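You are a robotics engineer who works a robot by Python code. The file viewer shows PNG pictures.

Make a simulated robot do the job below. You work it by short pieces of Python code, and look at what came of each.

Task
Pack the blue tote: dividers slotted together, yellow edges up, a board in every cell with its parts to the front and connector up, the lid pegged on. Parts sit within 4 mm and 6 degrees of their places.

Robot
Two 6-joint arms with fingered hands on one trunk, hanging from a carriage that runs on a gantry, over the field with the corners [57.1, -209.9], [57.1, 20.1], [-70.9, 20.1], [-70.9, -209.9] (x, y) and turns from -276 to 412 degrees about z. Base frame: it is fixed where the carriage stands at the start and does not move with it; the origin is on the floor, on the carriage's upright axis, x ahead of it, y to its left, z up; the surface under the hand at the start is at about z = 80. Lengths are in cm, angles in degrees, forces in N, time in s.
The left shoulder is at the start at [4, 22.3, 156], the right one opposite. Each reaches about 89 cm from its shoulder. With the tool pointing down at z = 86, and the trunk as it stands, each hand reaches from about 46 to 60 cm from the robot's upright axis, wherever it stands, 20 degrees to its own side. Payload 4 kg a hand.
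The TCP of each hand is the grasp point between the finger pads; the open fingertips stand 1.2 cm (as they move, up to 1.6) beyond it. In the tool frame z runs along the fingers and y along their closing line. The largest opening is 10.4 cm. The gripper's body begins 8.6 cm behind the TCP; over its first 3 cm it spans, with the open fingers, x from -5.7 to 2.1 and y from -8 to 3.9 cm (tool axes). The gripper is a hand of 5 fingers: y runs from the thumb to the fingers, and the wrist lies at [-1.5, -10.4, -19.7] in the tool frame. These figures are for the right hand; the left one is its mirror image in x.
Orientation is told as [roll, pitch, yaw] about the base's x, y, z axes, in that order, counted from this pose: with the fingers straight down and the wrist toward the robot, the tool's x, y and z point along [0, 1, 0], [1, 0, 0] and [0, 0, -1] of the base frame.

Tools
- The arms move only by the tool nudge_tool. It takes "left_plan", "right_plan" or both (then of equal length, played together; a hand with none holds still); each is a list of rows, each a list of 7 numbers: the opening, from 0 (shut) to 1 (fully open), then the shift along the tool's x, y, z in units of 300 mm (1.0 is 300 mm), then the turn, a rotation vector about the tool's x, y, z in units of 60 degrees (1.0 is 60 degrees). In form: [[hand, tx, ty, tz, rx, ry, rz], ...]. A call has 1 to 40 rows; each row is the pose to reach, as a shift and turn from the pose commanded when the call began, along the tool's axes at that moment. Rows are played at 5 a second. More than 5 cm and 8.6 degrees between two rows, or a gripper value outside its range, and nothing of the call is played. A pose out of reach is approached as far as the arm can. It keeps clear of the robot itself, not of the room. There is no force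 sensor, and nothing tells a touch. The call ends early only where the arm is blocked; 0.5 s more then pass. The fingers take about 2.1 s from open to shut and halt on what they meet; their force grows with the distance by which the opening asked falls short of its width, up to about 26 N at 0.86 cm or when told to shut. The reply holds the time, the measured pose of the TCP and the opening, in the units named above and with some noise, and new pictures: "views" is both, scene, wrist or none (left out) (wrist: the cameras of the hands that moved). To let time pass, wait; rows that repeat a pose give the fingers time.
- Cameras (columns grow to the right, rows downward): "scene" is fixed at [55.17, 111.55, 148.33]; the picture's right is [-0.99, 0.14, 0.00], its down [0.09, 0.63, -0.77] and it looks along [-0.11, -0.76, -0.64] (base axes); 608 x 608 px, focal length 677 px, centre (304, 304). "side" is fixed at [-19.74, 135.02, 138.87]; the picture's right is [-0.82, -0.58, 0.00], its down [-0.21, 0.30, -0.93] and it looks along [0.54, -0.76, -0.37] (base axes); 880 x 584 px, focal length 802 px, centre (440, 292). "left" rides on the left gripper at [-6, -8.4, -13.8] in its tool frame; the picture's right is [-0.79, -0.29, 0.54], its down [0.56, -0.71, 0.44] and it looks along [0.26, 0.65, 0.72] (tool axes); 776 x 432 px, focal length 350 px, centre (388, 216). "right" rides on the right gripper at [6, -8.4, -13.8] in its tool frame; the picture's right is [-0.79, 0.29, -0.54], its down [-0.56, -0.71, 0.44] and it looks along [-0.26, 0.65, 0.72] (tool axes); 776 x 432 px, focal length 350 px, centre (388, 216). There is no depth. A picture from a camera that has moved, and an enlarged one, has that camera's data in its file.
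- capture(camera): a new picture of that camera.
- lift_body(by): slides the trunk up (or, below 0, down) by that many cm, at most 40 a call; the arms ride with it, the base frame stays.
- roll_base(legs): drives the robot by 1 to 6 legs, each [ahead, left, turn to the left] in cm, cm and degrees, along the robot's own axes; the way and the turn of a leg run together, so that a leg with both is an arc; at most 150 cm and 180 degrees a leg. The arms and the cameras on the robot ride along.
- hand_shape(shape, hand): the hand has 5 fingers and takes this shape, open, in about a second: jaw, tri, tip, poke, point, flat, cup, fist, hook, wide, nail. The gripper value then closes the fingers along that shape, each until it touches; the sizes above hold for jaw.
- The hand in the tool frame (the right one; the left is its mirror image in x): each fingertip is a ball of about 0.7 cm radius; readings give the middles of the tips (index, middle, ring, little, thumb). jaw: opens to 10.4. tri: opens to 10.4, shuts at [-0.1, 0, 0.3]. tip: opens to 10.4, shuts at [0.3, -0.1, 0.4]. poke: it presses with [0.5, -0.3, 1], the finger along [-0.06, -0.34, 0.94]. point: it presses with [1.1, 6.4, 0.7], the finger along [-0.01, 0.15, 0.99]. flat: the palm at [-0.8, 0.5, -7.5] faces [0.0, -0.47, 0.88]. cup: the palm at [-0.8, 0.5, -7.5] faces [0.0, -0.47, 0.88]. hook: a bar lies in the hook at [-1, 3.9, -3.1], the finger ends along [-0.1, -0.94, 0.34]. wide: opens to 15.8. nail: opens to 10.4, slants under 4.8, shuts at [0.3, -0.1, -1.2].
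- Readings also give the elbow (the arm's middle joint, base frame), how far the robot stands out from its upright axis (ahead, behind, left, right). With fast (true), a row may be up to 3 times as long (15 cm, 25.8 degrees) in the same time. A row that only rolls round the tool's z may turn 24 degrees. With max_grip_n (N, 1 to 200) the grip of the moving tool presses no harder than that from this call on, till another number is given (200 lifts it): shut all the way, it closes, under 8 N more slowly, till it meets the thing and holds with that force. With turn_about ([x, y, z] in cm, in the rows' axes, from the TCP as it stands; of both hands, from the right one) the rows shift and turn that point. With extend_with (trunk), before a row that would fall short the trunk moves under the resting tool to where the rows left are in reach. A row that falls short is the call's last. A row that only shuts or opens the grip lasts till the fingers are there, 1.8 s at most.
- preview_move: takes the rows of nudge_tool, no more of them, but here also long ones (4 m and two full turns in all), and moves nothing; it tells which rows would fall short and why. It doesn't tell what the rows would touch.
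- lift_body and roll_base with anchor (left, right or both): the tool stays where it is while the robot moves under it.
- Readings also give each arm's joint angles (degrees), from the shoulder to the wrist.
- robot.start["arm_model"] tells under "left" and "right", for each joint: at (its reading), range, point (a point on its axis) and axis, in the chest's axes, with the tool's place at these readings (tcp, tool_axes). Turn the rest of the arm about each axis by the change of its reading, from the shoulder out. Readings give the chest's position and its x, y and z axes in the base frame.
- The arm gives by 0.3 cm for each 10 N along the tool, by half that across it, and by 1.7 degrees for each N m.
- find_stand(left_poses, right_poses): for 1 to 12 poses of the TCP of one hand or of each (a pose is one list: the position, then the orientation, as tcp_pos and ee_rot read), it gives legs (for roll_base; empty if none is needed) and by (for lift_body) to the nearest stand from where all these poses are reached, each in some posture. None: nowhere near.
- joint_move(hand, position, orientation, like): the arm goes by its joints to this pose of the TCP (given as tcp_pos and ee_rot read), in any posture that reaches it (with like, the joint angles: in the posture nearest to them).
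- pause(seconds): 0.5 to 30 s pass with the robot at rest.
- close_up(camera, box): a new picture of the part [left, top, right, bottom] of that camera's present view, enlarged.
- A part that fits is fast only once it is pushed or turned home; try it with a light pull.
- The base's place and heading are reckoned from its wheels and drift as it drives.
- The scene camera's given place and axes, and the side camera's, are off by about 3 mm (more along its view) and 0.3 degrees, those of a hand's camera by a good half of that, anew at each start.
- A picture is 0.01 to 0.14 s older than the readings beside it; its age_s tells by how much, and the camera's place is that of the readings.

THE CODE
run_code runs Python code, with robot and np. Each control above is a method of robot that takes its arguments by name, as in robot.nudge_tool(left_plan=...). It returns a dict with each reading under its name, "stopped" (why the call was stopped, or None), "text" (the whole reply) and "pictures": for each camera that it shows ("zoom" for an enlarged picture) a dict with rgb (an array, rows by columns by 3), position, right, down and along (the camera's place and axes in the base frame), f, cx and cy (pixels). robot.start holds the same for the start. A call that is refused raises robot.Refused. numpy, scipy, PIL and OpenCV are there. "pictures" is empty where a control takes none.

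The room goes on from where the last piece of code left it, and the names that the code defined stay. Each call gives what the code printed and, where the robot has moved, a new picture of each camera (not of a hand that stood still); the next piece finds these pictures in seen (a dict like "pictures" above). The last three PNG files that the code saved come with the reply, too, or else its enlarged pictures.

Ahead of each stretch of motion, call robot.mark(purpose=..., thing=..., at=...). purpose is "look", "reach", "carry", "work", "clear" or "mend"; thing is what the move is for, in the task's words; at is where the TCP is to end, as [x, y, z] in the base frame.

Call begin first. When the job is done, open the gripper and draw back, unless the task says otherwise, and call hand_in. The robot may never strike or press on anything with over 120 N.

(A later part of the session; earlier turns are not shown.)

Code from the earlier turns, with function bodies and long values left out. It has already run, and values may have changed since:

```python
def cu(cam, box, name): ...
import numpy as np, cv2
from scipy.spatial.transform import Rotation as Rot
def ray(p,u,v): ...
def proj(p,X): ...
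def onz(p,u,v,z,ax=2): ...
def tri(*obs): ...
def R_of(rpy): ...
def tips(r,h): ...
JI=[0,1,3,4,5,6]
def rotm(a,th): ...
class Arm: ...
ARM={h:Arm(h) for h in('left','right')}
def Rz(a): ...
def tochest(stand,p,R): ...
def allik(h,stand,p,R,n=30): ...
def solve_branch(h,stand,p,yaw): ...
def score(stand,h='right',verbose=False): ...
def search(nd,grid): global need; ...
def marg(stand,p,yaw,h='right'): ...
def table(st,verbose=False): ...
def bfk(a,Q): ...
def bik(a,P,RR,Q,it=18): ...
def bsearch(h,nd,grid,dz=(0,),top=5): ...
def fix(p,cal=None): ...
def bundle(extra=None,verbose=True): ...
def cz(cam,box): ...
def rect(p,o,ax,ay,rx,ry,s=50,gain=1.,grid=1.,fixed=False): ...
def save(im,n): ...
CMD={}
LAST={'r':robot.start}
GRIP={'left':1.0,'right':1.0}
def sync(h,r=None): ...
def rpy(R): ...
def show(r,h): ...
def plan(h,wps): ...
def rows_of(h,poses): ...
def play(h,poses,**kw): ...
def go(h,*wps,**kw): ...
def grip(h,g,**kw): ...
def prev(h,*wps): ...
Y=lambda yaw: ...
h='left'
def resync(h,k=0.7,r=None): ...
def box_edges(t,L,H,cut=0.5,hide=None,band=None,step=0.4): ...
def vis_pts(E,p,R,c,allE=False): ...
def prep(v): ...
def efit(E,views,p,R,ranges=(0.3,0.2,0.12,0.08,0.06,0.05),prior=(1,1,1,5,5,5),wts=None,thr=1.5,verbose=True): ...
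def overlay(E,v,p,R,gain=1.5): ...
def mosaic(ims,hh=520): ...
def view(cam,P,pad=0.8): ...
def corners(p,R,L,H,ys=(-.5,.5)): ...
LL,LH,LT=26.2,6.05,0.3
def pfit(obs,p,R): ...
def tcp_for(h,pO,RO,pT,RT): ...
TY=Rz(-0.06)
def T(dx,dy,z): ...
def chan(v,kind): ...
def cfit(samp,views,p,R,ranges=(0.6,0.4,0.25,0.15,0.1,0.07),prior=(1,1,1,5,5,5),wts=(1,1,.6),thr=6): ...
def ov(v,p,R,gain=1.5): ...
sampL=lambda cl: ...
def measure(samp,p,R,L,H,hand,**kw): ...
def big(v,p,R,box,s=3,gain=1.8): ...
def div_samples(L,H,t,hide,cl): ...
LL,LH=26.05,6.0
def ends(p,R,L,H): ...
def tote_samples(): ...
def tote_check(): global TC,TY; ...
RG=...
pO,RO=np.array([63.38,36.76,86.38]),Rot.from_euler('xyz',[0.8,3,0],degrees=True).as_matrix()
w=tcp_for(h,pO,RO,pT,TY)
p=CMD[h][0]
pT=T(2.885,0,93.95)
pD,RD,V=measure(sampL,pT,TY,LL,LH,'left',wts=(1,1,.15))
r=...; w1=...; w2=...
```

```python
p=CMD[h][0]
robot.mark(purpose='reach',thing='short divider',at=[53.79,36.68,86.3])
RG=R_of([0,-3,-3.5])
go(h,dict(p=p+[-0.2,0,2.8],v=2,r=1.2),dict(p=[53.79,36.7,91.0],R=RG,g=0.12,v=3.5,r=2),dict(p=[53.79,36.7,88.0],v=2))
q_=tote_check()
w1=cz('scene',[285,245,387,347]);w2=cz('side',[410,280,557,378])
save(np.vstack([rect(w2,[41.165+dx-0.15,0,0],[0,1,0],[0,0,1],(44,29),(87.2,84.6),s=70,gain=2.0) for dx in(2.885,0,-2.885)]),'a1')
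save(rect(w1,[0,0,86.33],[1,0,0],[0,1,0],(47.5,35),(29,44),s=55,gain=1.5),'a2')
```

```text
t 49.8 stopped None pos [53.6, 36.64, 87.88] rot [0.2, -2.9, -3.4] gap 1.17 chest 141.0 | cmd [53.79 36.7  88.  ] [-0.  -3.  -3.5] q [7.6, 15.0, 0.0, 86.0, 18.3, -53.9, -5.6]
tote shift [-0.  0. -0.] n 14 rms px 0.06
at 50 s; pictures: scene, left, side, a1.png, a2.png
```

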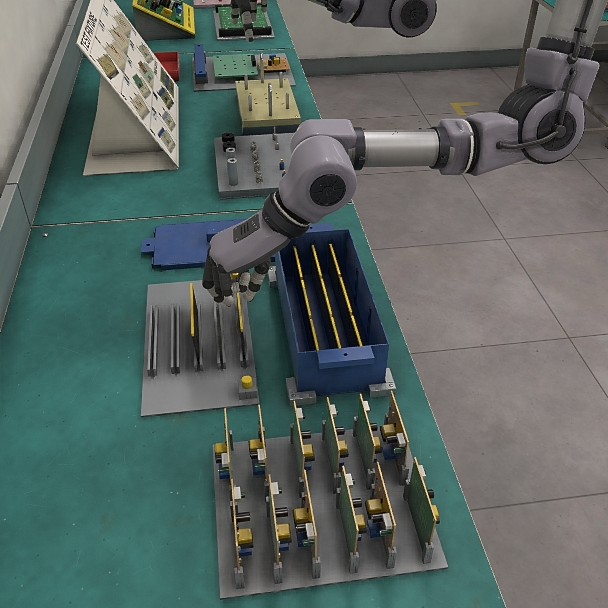

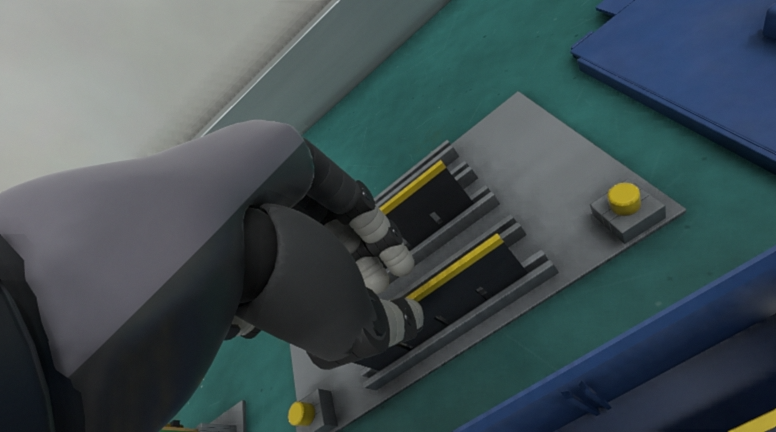

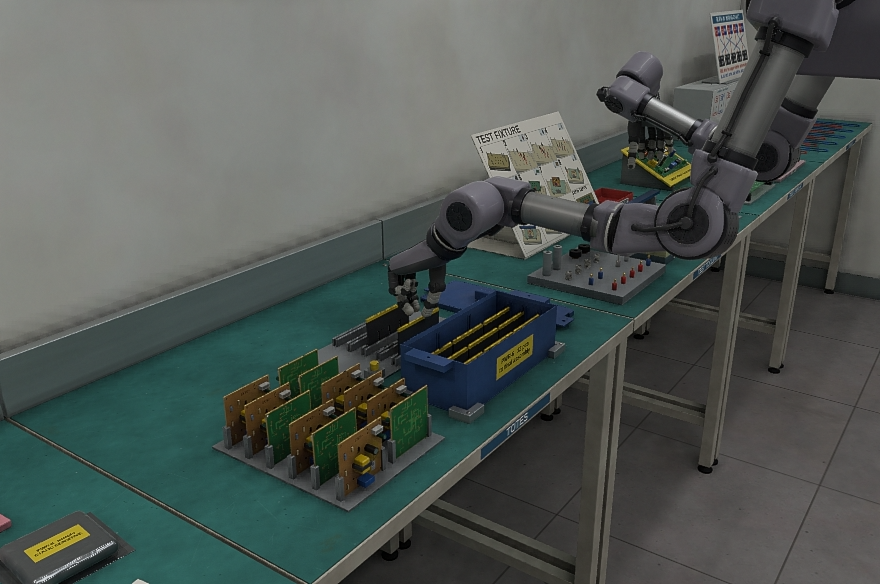

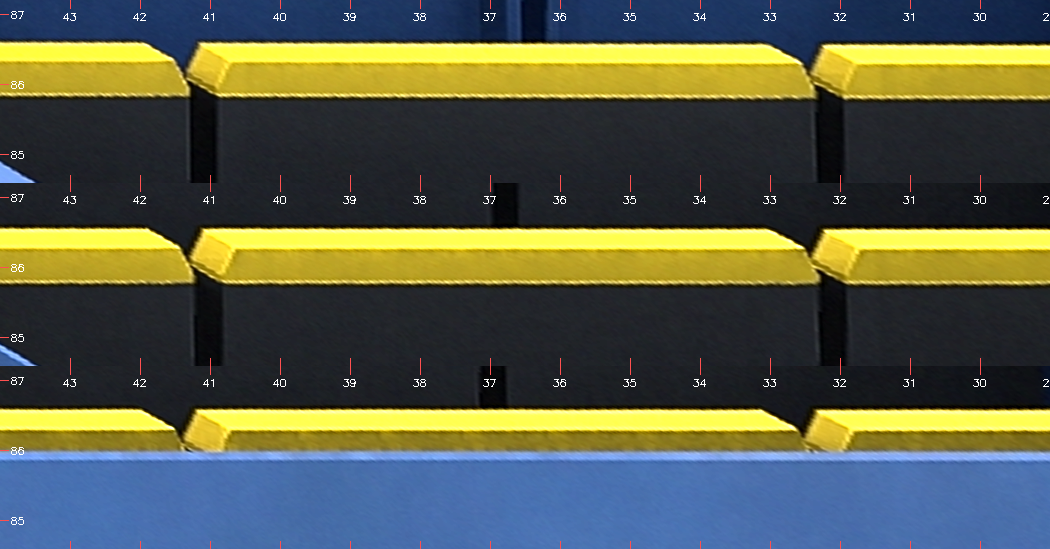

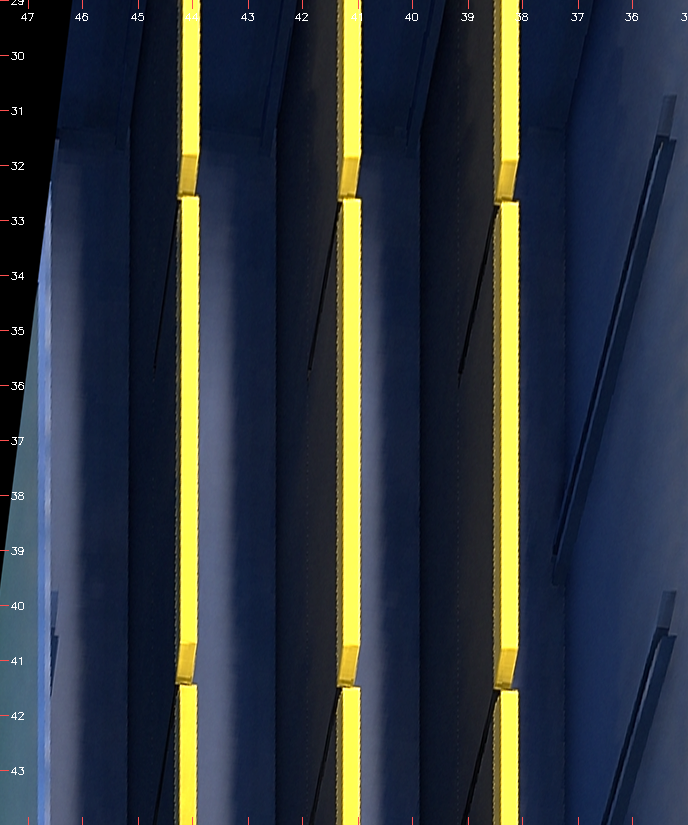

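```python
SL=11.17
sampS=lambda cl:div_samples(SL,LH,LT,[(-1.8,1.8)],cl)
go(h,dict(p=[53.85,36.72,86.3],R=RG,v=1.2))
r=grip(h,0.0);print(r['left_fingertips']);resync(h)
pO,RO=np.array([53.79,36.72,86.38]),Rot.from_euler('xyz',[0,2.5,0],degrees=True).as_matrix()
robot.mark(purpose='carry',thing='short divider',at=[41.17,32.24,87.4])
RS=TY@Rz(90)
pT=T(0,-4.48,95.3);w=tcp_for(h,pO,RO,pT,RS);p=CMD[h][0]
wp=[dict(p=p+[0,0,2],v=1.0,r=0.8),dict(p=p+[0,0,9.8],v=2.5,r=1.2),dict(w,v=3.5)]
prev(h,*wp)
r=go(h,*wp);print(r['left_fingertips'])
pD,RD,V=measure(sampS,pT,RS,SL,LH,'left',wts=(1,1,.15),ranges=(.7,.5,.4,.25,.15,.1,.07));ends(pD,RD,SL,LH)
```

```text
t 50.8 stopped None pos [53.83, 36.76, 86.33] rot [0.2, -3.0, -3.4] gap 1.17 chest 141.0 | cmd [53.85 36.72 86.3 ] [ 0.  -3.  -3.5] q [8.3, 14.4, 0.0, 82.3, 18.6, -51.1, -7.0]
t 52.3 stopped None pos [53.84, 36.75, 86.34] rot [0.2, -3.0, -3.4] gap 0.04 chest 141.0 | cmd [53.85 36.72 86.3 ] [ 0.  -3.  -3.5] q [8.3, 14.4, 0.0, 82.3, 18.6, -51.0, -7.0]
[[-0.58, 0.59, 0.33], [0.97, 0.57, 0.33], [2.6, -0.67, -6.09], [4.24, -1.01, -6.71], [0.01, -0.53, 0.24]]
every row is in reach
left fingertips at the last pose, as now bent (base frame): [[41.7, 32.9, 95.0], [40.1, 32.9, 95.0], [38.4, 31.2, 101.2], [36.8, 30.9, 101.8], [41.1, 31.7, 95.0]]
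t 56.5 stopped None pos [41.06, 32.32, 95.21] rot [0.2, -5.6, 86.4] gap 0.04 chest 141.0 | cmd [41.14 32.3  95.25] [ 0.22 -5.5  86.46] q [2.9, -11.6, 0.0, 96.8, -54.2, -93.8, 79.8]
[[-0.58, 0.59, 0.33], [0.97, 0.57, 0.33], [2.68, -0.56, -6.45], [4.35, -0.65, -7.0], [0.01, -0.53, 0.24]]
fit [41.13 32.26 95.39] rpy [ 0.18  1.03 91.3 ] [(139, 0.006), (138, 0.009)]
bottom ends [46.69 32.28 89.38] [35.53 32.02 89.41]
at 57 s; pictures: scene, left, side, a1.png, a2.png
```

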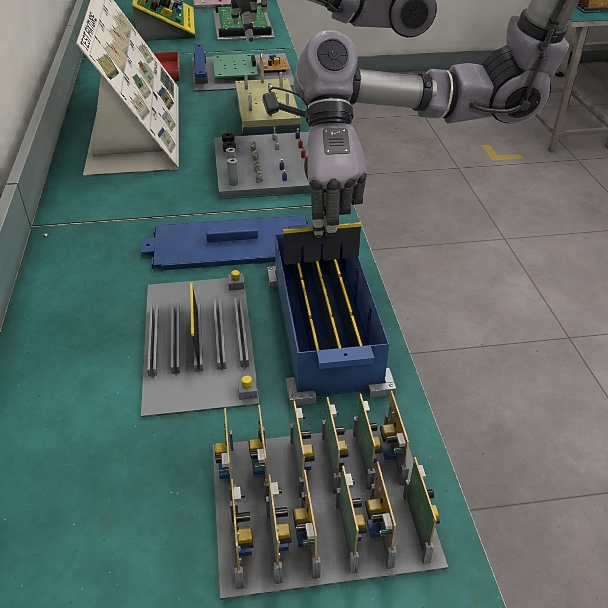

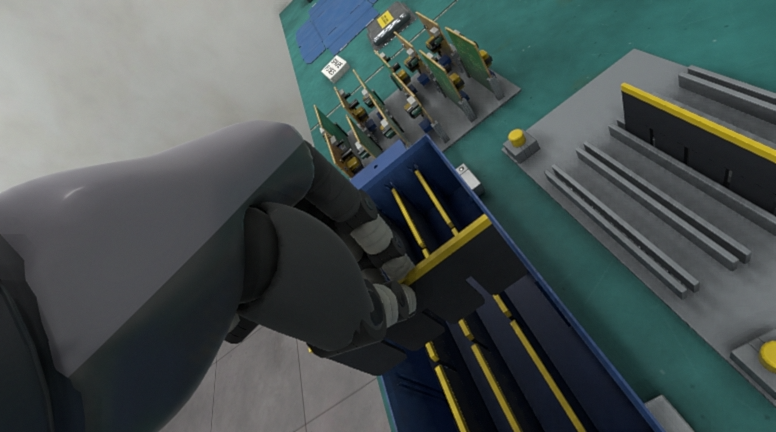

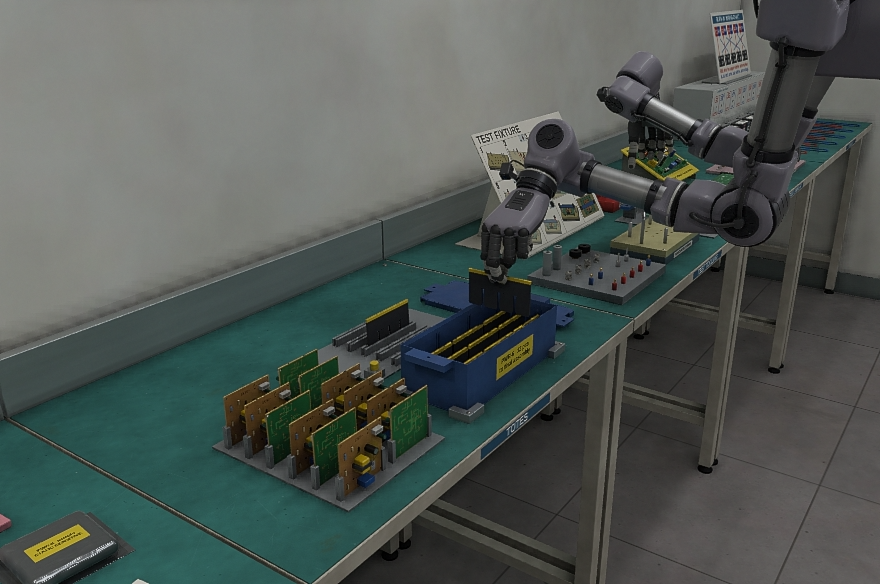

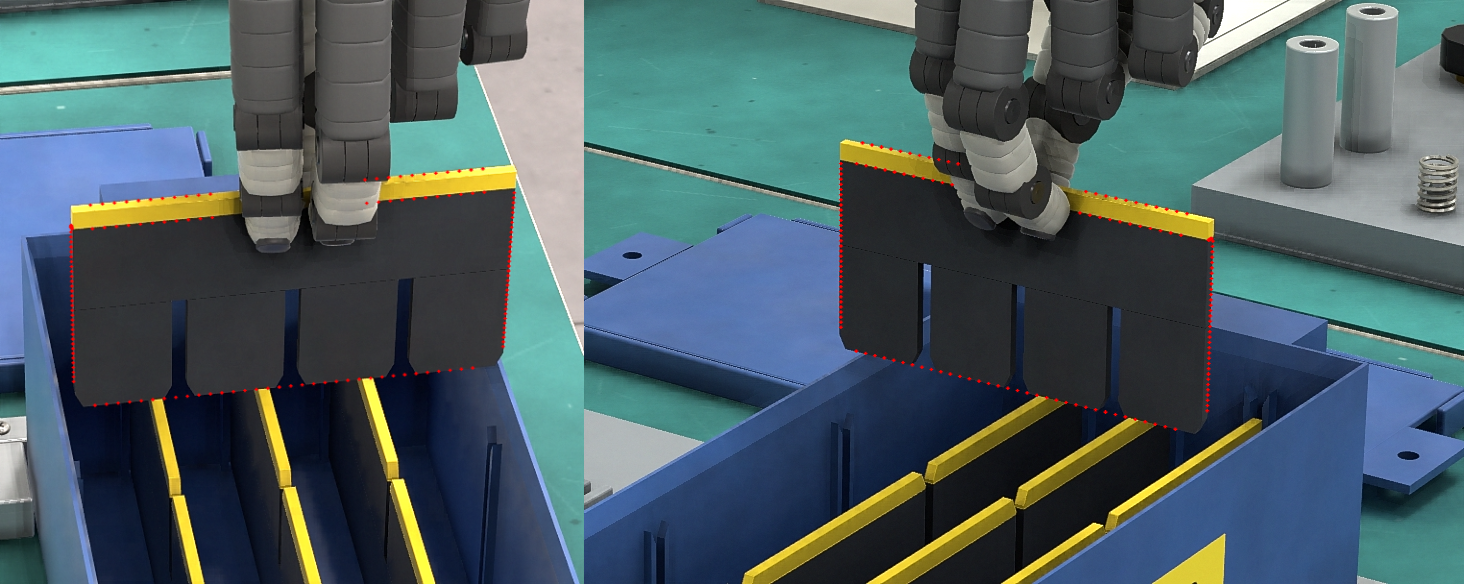

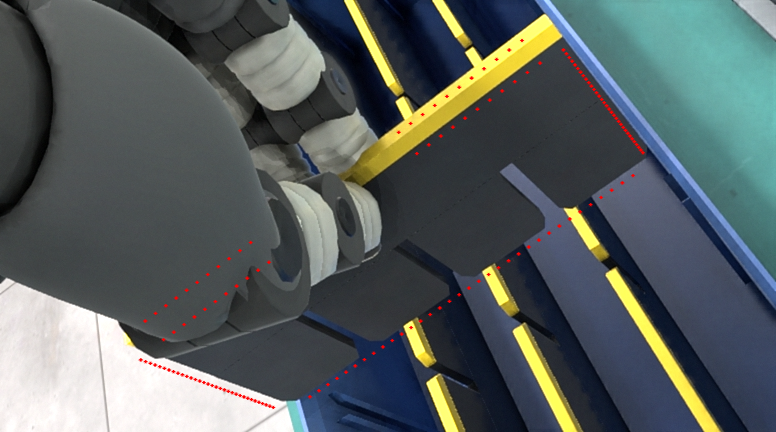

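```python
pT=T(0,-4.48,93.85)
go(h,dict(tcp_for(h,pD,RD,T(0,-4.48,94.8),RS),v=0.6,r=0.3),dict(tcp_for(h,pD,RD,pT,RS),v=0.7))
pD,RD,V=measure(sampS,pT,RS,SL,LH,'left',wts=(1,1,.01),ranges=(.4,.25,.15,.1,.07));ends(pD,RD,SL,LH);print(pT)
```

```text
t 57.0 stopped None pos [41.06, 32.31, 95.21] rot [0.3, -5.5, 86.2] gap 0.04 chest 141.0 | cmd [41.17 32.28 93.71] [ 0.13 -6.53 85.12] q [2.9, -11.6, 0.0, 96.8, -54.2, -93.8, 79.7]
!! time: 57.0
left_tcp_pos: [41.06, 32.31, 95.21]
left_ee_rot: [0.3, -5.5, 86.2]
left_finger_gap: 0.04
left_shape: tri
left_fingertips: [[-0.58, 0.59, 0.33], [0.97, 0.57, 0.33], [2.68, -0.56, -6.45], [4.35, -0.65, -7.0], [0.01, -0.53, 0.24]]
left_joint angles: [2.9, -11.6, 0.0, 96.8, -54.2, -93.8, 79.7]
left_elbow: [8.77, 15.4, 107.61]
left hand out of reach, approached as far as the arm can: row 2 (row 2: the arm would meet the robot's body; short by 0.7 cm and 2.0 degrees)
right_tcp_pos: [46.58, -36.85, 101.04]
right_ee_rot: [0.1, 0.0, -83.7]
right_finger_gap: 10.37
right_shape: jaw
right_fingertips: [[1.16, 5.8, 0.38], [-1.01, 5.94, 0.39], [-3.12, 5.85, 0.02], [-5.54, 5.54, -1.8], [0.06, -5.94, 0.28]]
right_joint angles: [14.7, -1.0, 0.0, 97.2, -39.1, -103.6, 71.7]
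right_elbow: [15.65, -21.62, 108.77]
left joints allow a turn about the tool's z of: [190.0, -30.0]
trunk travel left (down, up): [-58.3, 21.7]
robot x, y, heading: [0.25, 0.1, -0.4]
stands out: [53.3, 9.4, 36.7, 44.7]
chest position: [-0.0, 0.01, 141.0]
chest axes: [[1.0, 0.0, 0.0], [0.0, 1.0, 0.0], [0.0, 0.0, 1.0]]
Traceback (most recent call last):
  File "code46", line 3, in <module>
    go(h,dict(tcp_for(h,pD,RD,T(0,-4.48,94.8),RS),v=0.6,r=0.3),dict(tcp_for(h,pD,RD,pT,RS),v=0.7))
    ~~^^^^^^^^^^^^^^^^^^^^^^^^^^^^^^^^^^^^^^^^^^^^^^^^^^^^^^^^^^^^^^^^^^^^^^^^^^^^^^^^^^^^^^^^^^^^
  File "code23", line 44, in go
    def go(h,*wps,**kw): return play(h,plan(h,wps),**kw)
                                ~~~~^^^^^^^^^^^^^^^^^^^^
  File "code23", line 42, in play
    print('!!',r['text']);sync(h,r);raise RuntimeError('move fell short')
                                    ^^^^^^^^^^^^^^^^^^^^^^^^^^^^^^^^^^^^^
RuntimeError: move fell short
at 57 s; pictures: scene, side
```

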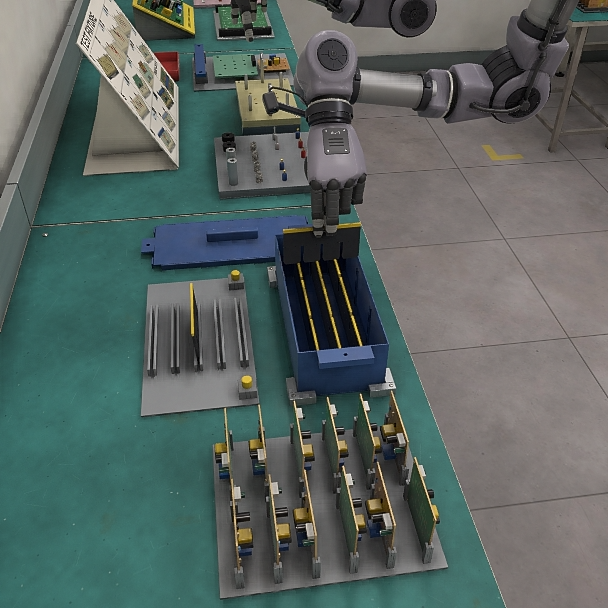

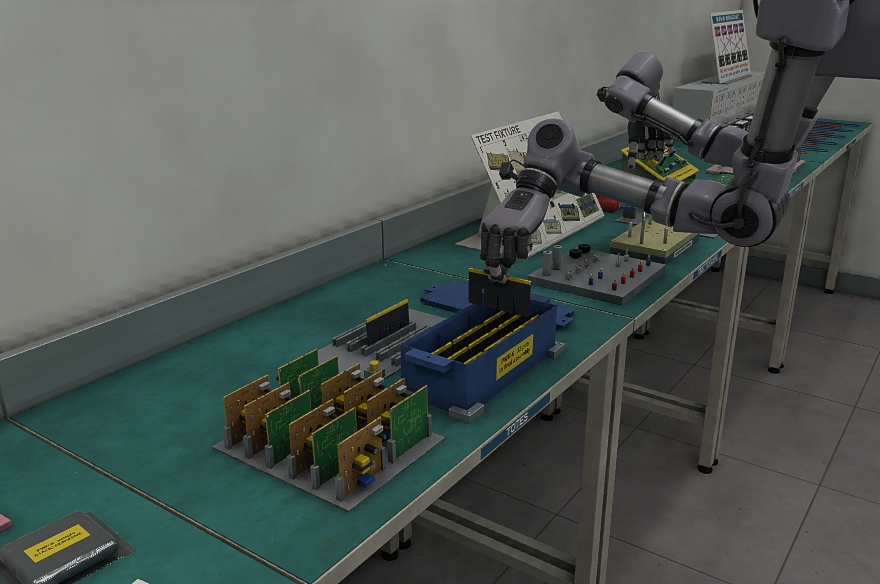

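```python
prev(h,dict(tcp_for(h,pD,RD,T(0,4.41,95.0),RS),v=3),dict(tcp_for(h,pD,RD,T(0,4.41,87.3),RS),v=2))
prev(h,dict(p=[48,36,97],R=Y(0),v=4),dict(p=[41.2,32.2,95],R=R_of([0,-6,-94]),v=4),dict(p=[41.2,32.2,87],v=4))
```

```text
every row is in reach
left fingertips at the last pose, as now bent (base frame): [[41.9, 41.8, 86.8], [40.3, 41.8, 86.8], [38.4, 40.2, 93.5], [36.8, 40.1, 94.0], [41.2, 40.6, 86.8]]
left hand would fall short: row 26, 27, 28 (row 26: joint 5 at its end (1 is at the shoulder); short by 1.2 cm and 143.0 degrees; another posture of the arm reaches the last pose; with extend_with the robot looks for a place from which the rows are in reach)
left fingertips at the last pose, as now bent (base frame): [[40.6, 31.6, 86.7], [42.2, 31.6, 86.7], [44.1, 33.2, 93.4], [45.7, 33.3, 93.8], [41.3, 32.8, 86.7]]
at 57 s; pictures: scene, side
```

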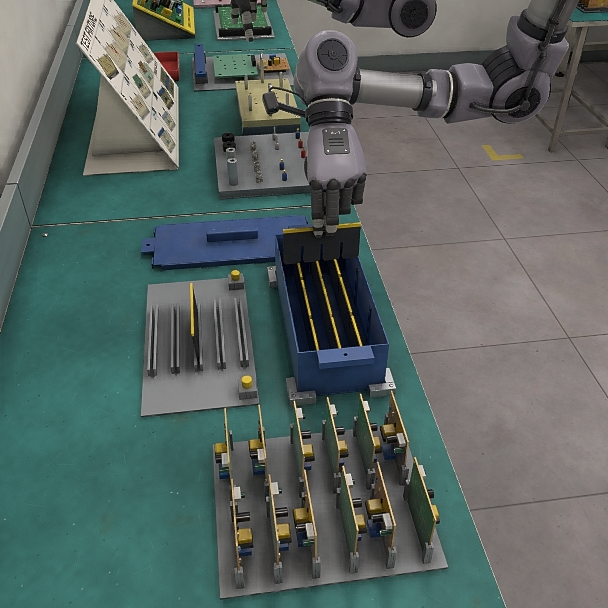

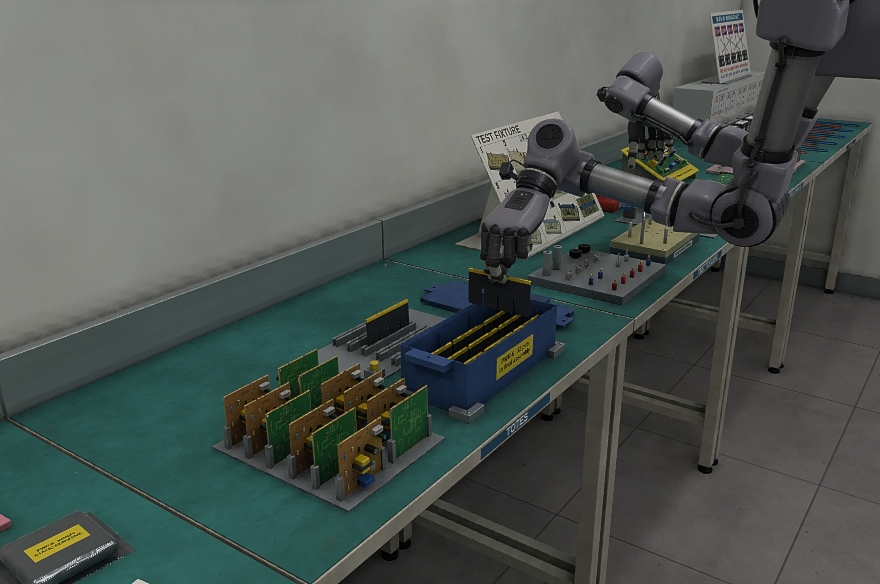

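```python
def pv(h,poses):
    t=robot.preview_move(**{h+'_plan':rows_of(h,[(np.array(p,float),R,GRIP[h]) for p,R in poses])})['text'];return t.split('\n')[0]
def simq(h,poses,q,stand,n=8):
    a=ARM[h];p0,R0=poses[0];out=[]
    for p1,R1 in poses[1:]:
        rv=Rot.from_matrix(R0.T@R1).as_rotvec()
        for s in np.linspace(0,1,n+1)[1:]:
            q,e=a.ik(*tochest(stand,np.array(p0)+(np.array(p1)-p0)*s,R0@Rot.from_rotvec(rv*s).as_matrix()),q,lim=False);out.append(np.r_[q,e])
        p0,R0=np.array(p1),R1
    return np.array(out)
q=np.array(LAST['r']['left_joint angles'])[JI]
base=[(CMD[h][0],CMD[h][1]),([60.2,36.7,96],R_of([0,-3,-3.5]))]
for mid in ([([41.2,32.2,95],R_of([0,-6,-94]))],[([52,34,96],R_of([0,-6,-94])),([41.2,32.2,95],R_of([0,-6,-94]))]):
    ps=base+mid+[([41.2,32.2,87],R_of([0,-6,-94]))]
    print(simq(h,ps,q,(0,0,0,141),n=5)[4:]);print(pv(h,ps[1:]))
```

```text
[[  20.13   14.72   83.87   17.89  -64.37   -5.48    0.  ]
 [  14.9    21.03   90.9    36.16  -67.97  -21.97    0.02]
 [  11.59   26.79   94.19   52.63  -72.64  -37.99    0.  ]
 [   9.93   30.71   95.2    65.36  -79.72  -53.54    0.  ]
 [   9.37   32.23   95.47   73.14  -89.45  -67.77    0.02]
 [   9.08   31.53   96.32   76.22 -100.9   -80.43    0.02]
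 [   9.15   30.07   93.76   74.31 -100.44  -82.95    0.  ]
 [   9.33   28.68   91.04   72.48  -99.84  -85.49    0.  ]
 [   9.64   27.35   88.12   70.72  -99.14  -88.08    0.  ]
 [  10.09   26.09   84.98   69.04  -98.32  -90.72    0.  ]
 [  10.69   24.88   81.6    67.44  -97.37  -93.42    0.  ]]
left hand would fall short: row 2, 3 (row 2: joint 5 at its end (1 is at the shoulder); short by 10.0 cm and 136.0 degrees; another posture of the arm reaches the last pose; with extend_with the robot looks for a place from which the rows are in reach)
[[  20.13   14.72   83.87   17.89  -64.37   -5.48    0.  ]
 [  19.25   20.03   85.52   35.92  -67.8   -24.12    0.  ]
 [  20.64   23.96   83.41   51.05  -74.04  -42.59    0.  ]
 [  24.05   25.6    78.38   60.92  -83.43  -60.35    0.  ]
 [  28.7    25.     71.75   64.65  -94.88  -77.01    0.  ]
 [  33.54   22.76   64.92   62.88 -106.59  -93.      0.02]
 [  28.09   24.3    72.86   66.08 -106.53  -89.55    0.  ]
 [  23.06   25.94   79.72   68.99 -105.85  -86.66    0.  ]
 [  18.28   27.68   85.8    71.63 -104.66  -84.22    0.  ]
 [  13.65   29.53   91.29   74.03 -103.    -82.17    0.  ]
 [   9.09   31.51   96.3    76.2  -100.92  -80.46    0.  ]
 [   9.15   30.07   93.76   74.31 -100.44  -82.95    0.  ]
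 [   9.33   28.68   91.04   72.48  -99.84  -85.49    0.  ]
 [   9.64   27.35   88.12   70.72  -99.14  -88.08    0.  ]
 [  10.09   26.09   84.98   69.04  -98.32  -90.72    0.  ]
 [  10.69   24.88   81.6    67.44  -97.37  -93.42    0.  ]]
left hand would fall short: row 2, 3, 4 (row 2: joint 3 at its end (1 is at the shoulder); short by 3.9 cm and 128.0 degrees; another posture of the arm reaches the last pose; with extend_with the robot looks for a place from which the rows are in reach)
at 57 s; pictures: scene, side
```

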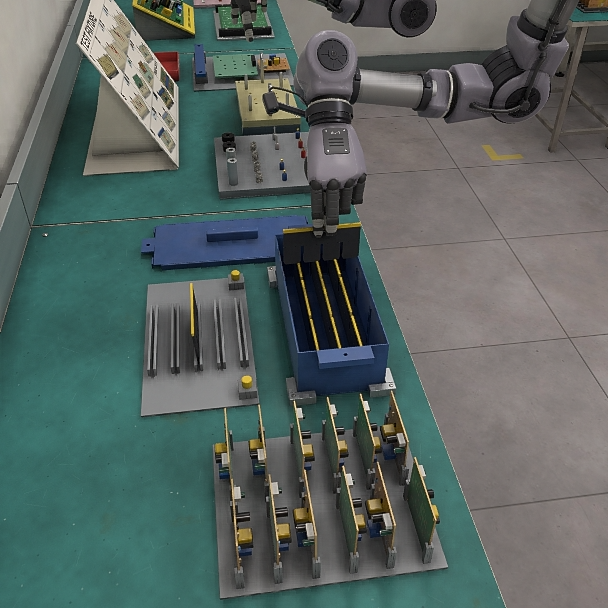

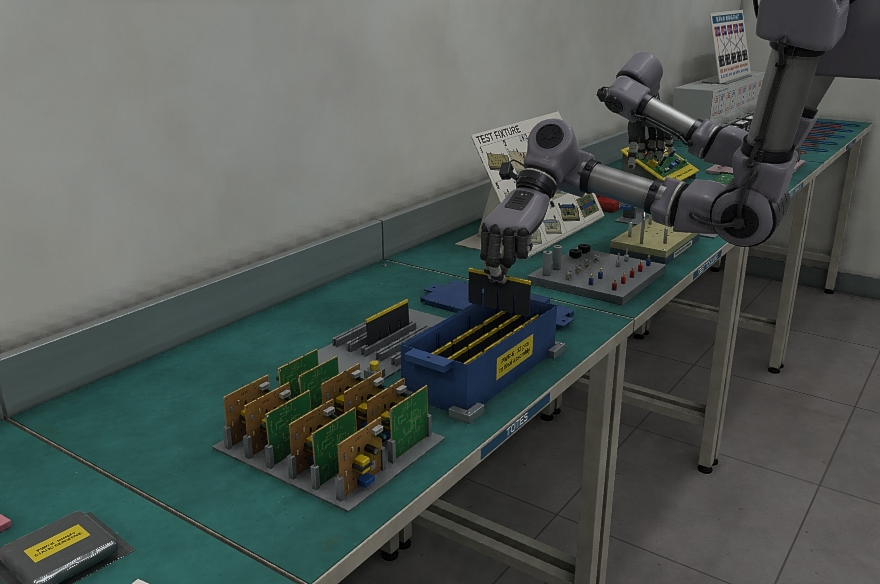

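```python
def rows_of(h,poses):
    p0,R0=CMD[h];out=[];last=np.zeros(3)
    for p,R,g in poses:
        v=np.degrees(Rot.from_matrix(R0.T@R).as_rotvec());n=np.linalg.norm(v)
        if n>1:
            v2=v*(1-360/n)
            if np.linalg.norm(v2-last)<np.linalg.norm(v-last): v=v2
        last=v;out.append([g]+(R0.T@(p-p0)/30).tolist()+(v/60).tolist())
    return out
ans=pv(h,[([60.2,36.7,96],R_of([0,-3,-3.5])),([41.2,32.2,95],R_of([0,-6,-94])),([41.2,32.2,87],R_of([0,-6,-94]))]);print(ans)
if 'every row' in ans:
    robot.mark(purpose='carry',thing='short divider',at=[41.17,41.13,87.4])
    pT=T(0,4.41,93.9)
    go(h,dict(tcp_for(h,pD,RD,T(0,4.41,95.3),RS),v=2.5,r=0.5),dict(tcp_for(h,pD,RD,T(0,4.41,94.7),RS),v=0.7))
    pD,RD,V=measure(sampS,T(0,4.41,94.7),RS,SL,LH,'left',wts=(1,1,.01),ranges=(.4,.25,.15,.1,.07));ends(pD,RD,SL,LH);print(pT)
```

```text
every row is in reach
t 58.6 stopped None pos [41.22, 41.33, 94.48] rot [0.0, -6.5, 85.1] gap 0.04 chest 141.0 | cmd [41.11 41.19 94.52] [ 0.21 -6.54 84.85] q [2.2, 3.3, 0.0, 96.9, -40.0, -93.6, 80.4]
fit [41.24 41.17 94.68] rpy [ 0.04  0.11 90.1 ] [(138, 0.005), (111, 0.014), (1, 0.073)]
bottom ends [46.82 41.17 88.67] [35.65 41.15 88.68]
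[41.17 41.13 93.9 ]
at 59 s; pictures: scene, left, side, a1.png, a2.png
```

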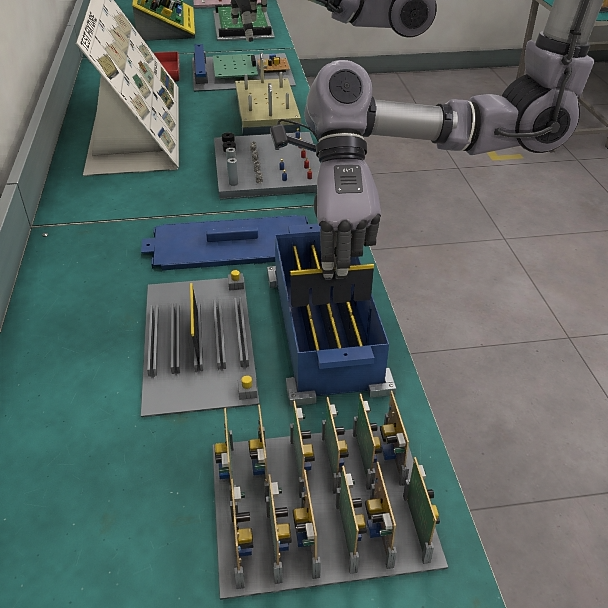

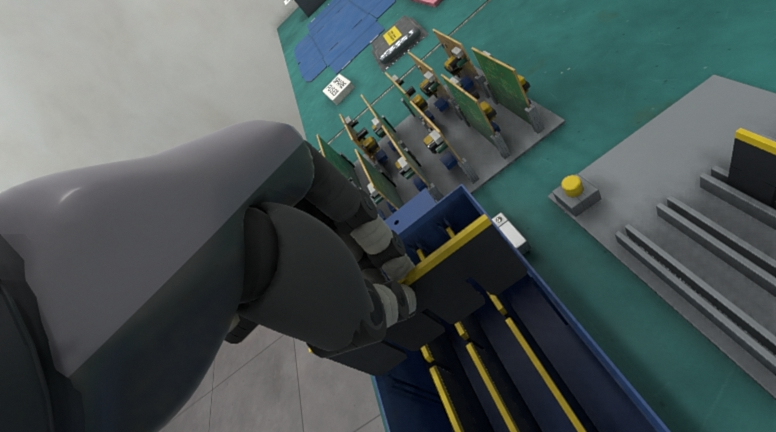

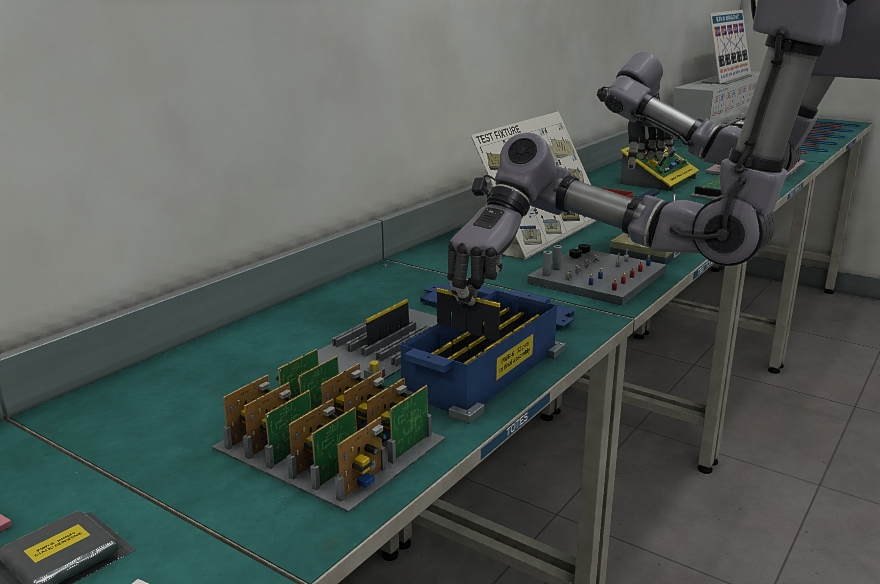

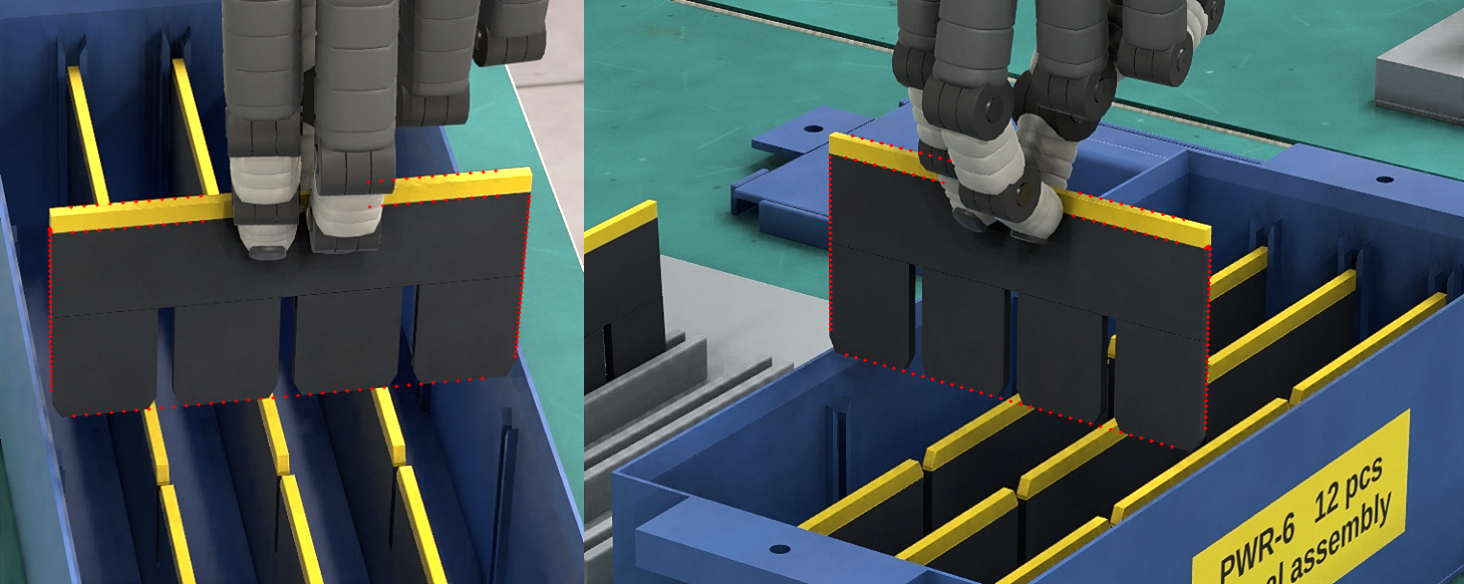

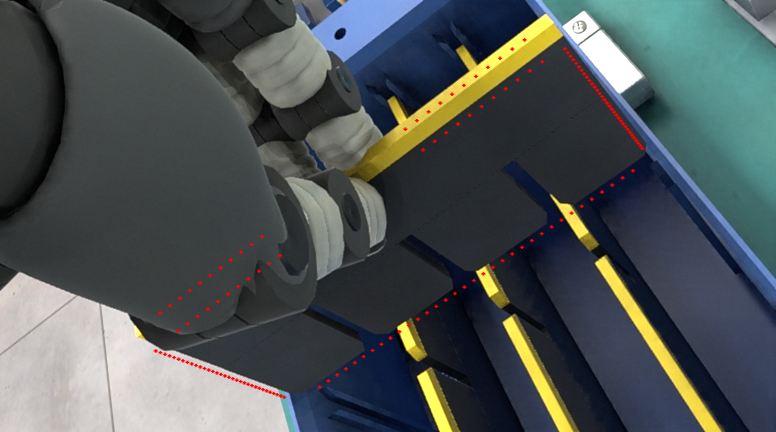

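```python
pT=T(0,4.42,90.2)
go(h,dict(tcp_for(h,pD,RD,T(0,4.42,94.2),RS),v=0.5,r=0.2),dict(tcp_for(h,pD,RD,pT,RS),v=0.8))
pD,RD,V=measure(sampS,pT,RS,SL,LH,'left',wts=(1,1,.01),ranges=(.25,.15,.1,.07));ends(pD,RD,SL,LH);print(pT)
```

```text
t 60.7 stopped None pos [41.1, 41.3, 89.92] rot [0.2, -6.4, 84.6] gap 0.04 chest 141.0 | cmd [41.03 41.16 90.04] [ 0.18 -6.65 84.69] q [0.9, 3.1, 0.0, 89.9, -40.2, -86.9, 85.4]
fit [41.11 41.18 90.11] rpy [ 0.38  0.39 89.37] [(105, 0.009), (76, 0.013), (21, 0.059)]
bottom ends [46.65 41.08 84.07] [35.48 41.21 84.14]
[41.17 41.14 90.2 ]
at 61 s; pictures: scene, left, side, a1.png, a2.png
```

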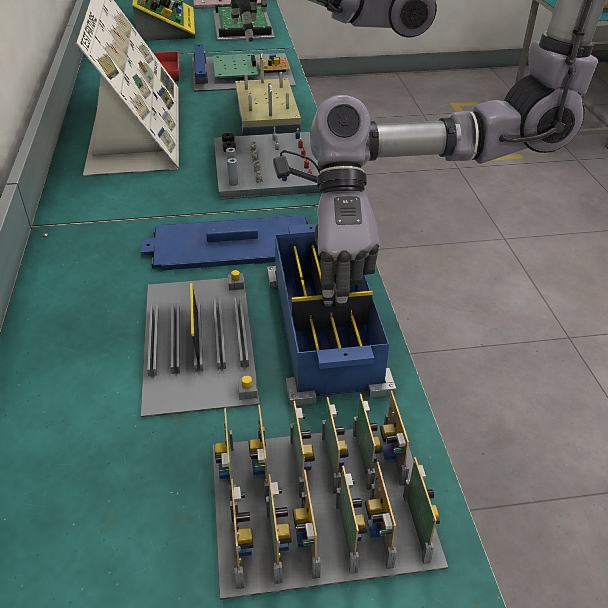

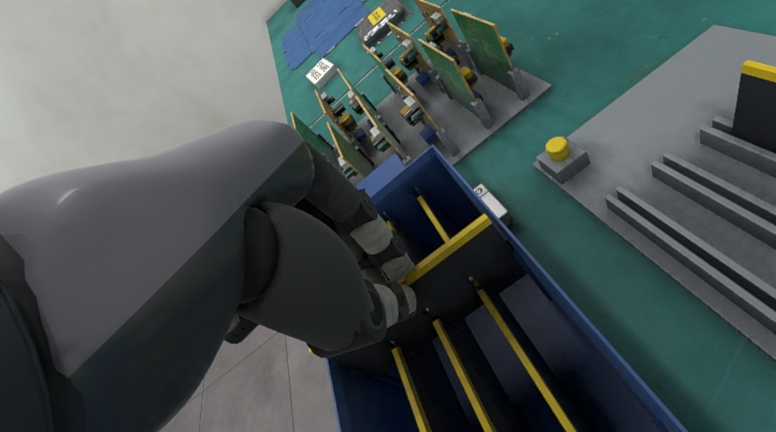

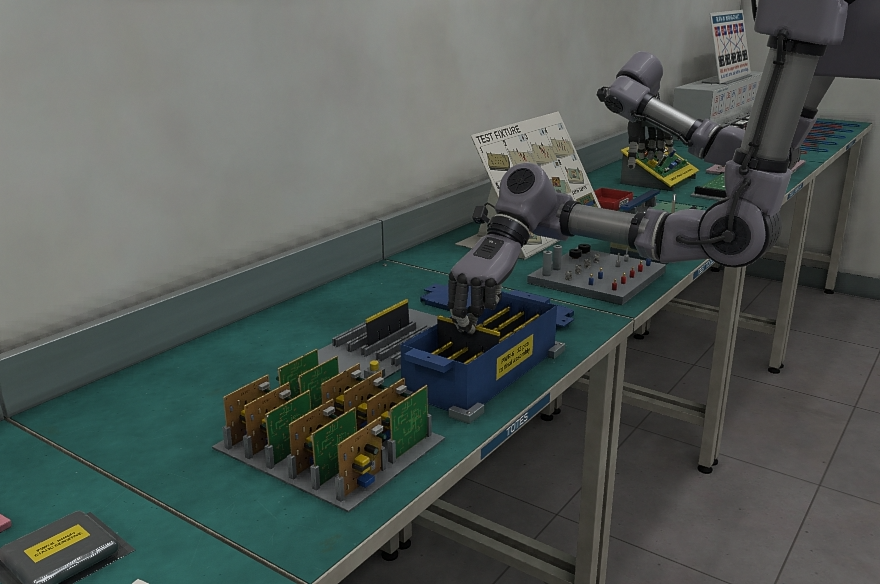

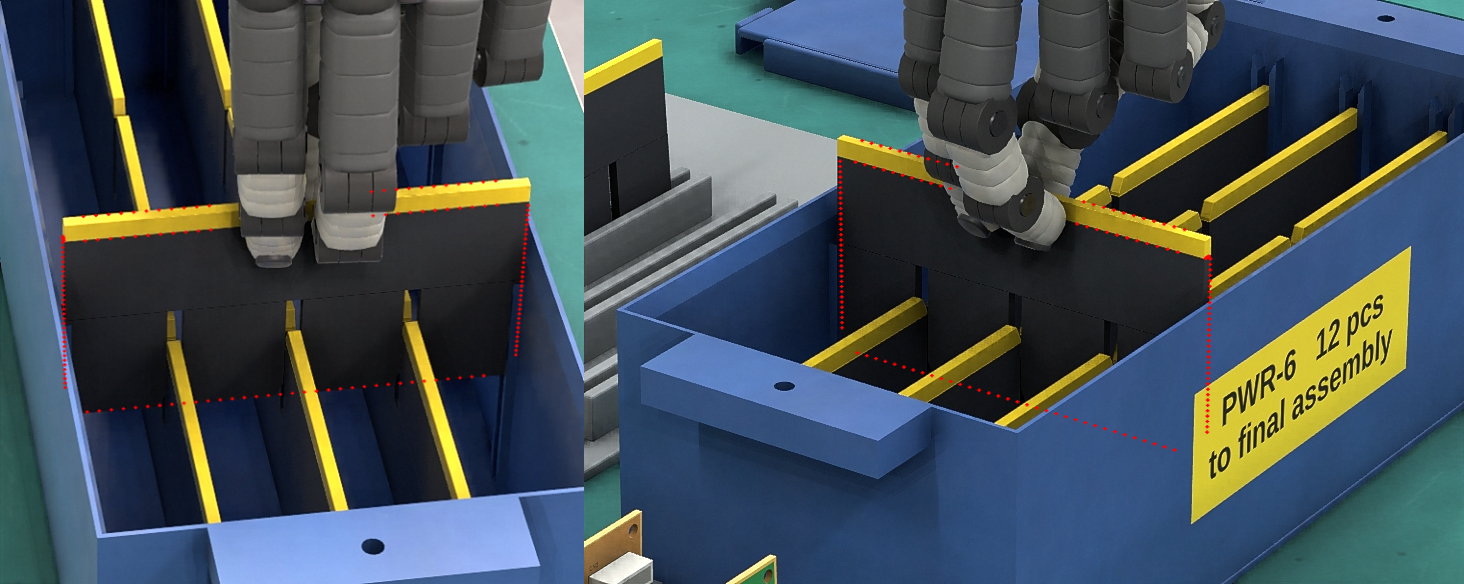

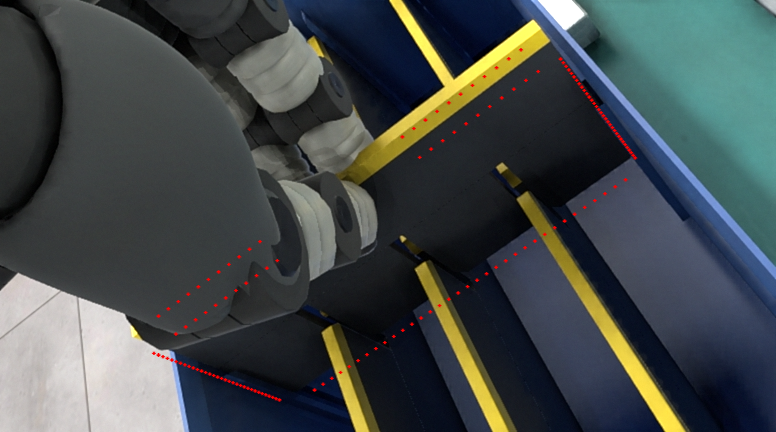

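```python
r=go(h,dict(p=CMD[h][0]+[0.04,-0.02,-2.45],v=0.8))
if abs(r['left_tcp_pos'][2]-CMD[h][0][2])<0.25:
    robot.mark(purpose='clear',thing='short divider',at=(CMD[h][0]+[0,0,3]).tolist())
    r=grip(h,0.075)
pD,RD,V=measure(sampS,T(0,4.42,86.35),RS,SL,LH,'left',wts=(1,1,.01),ranges=(.15,.1,.07))
```

```text
t 62.0 stopped None pos [41.24, 41.11, 87.62] rot [0.3, -6.4, 84.5] gap 0.05 chest 141.0 | cmd [41.07 41.14 87.59] [ 0.18 -6.65 84.69] q [1.0, 2.7, 0.0, 85.4, -40.8, -83.6, 88.2]
t 63.3 stopped None pos [41.26, 41.08, 87.65] rot [0.2, -6.4, 84.6] gap 0.99 chest 141.0 | cmd [41.07 41.14 87.59] [ 0.18 -6.65 84.69] q [1.0, 2.7, 0.0, 85.4, -40.8, -83.6, 88.3]
fit [41.21 40.9  86.12] rpy [-0.45 -0.33 90.23] [(82, 0.008), (33, 0.03), (4, 0.058)]
at 63 s; pictures: scene, left, side, a1.png, a2.png
```

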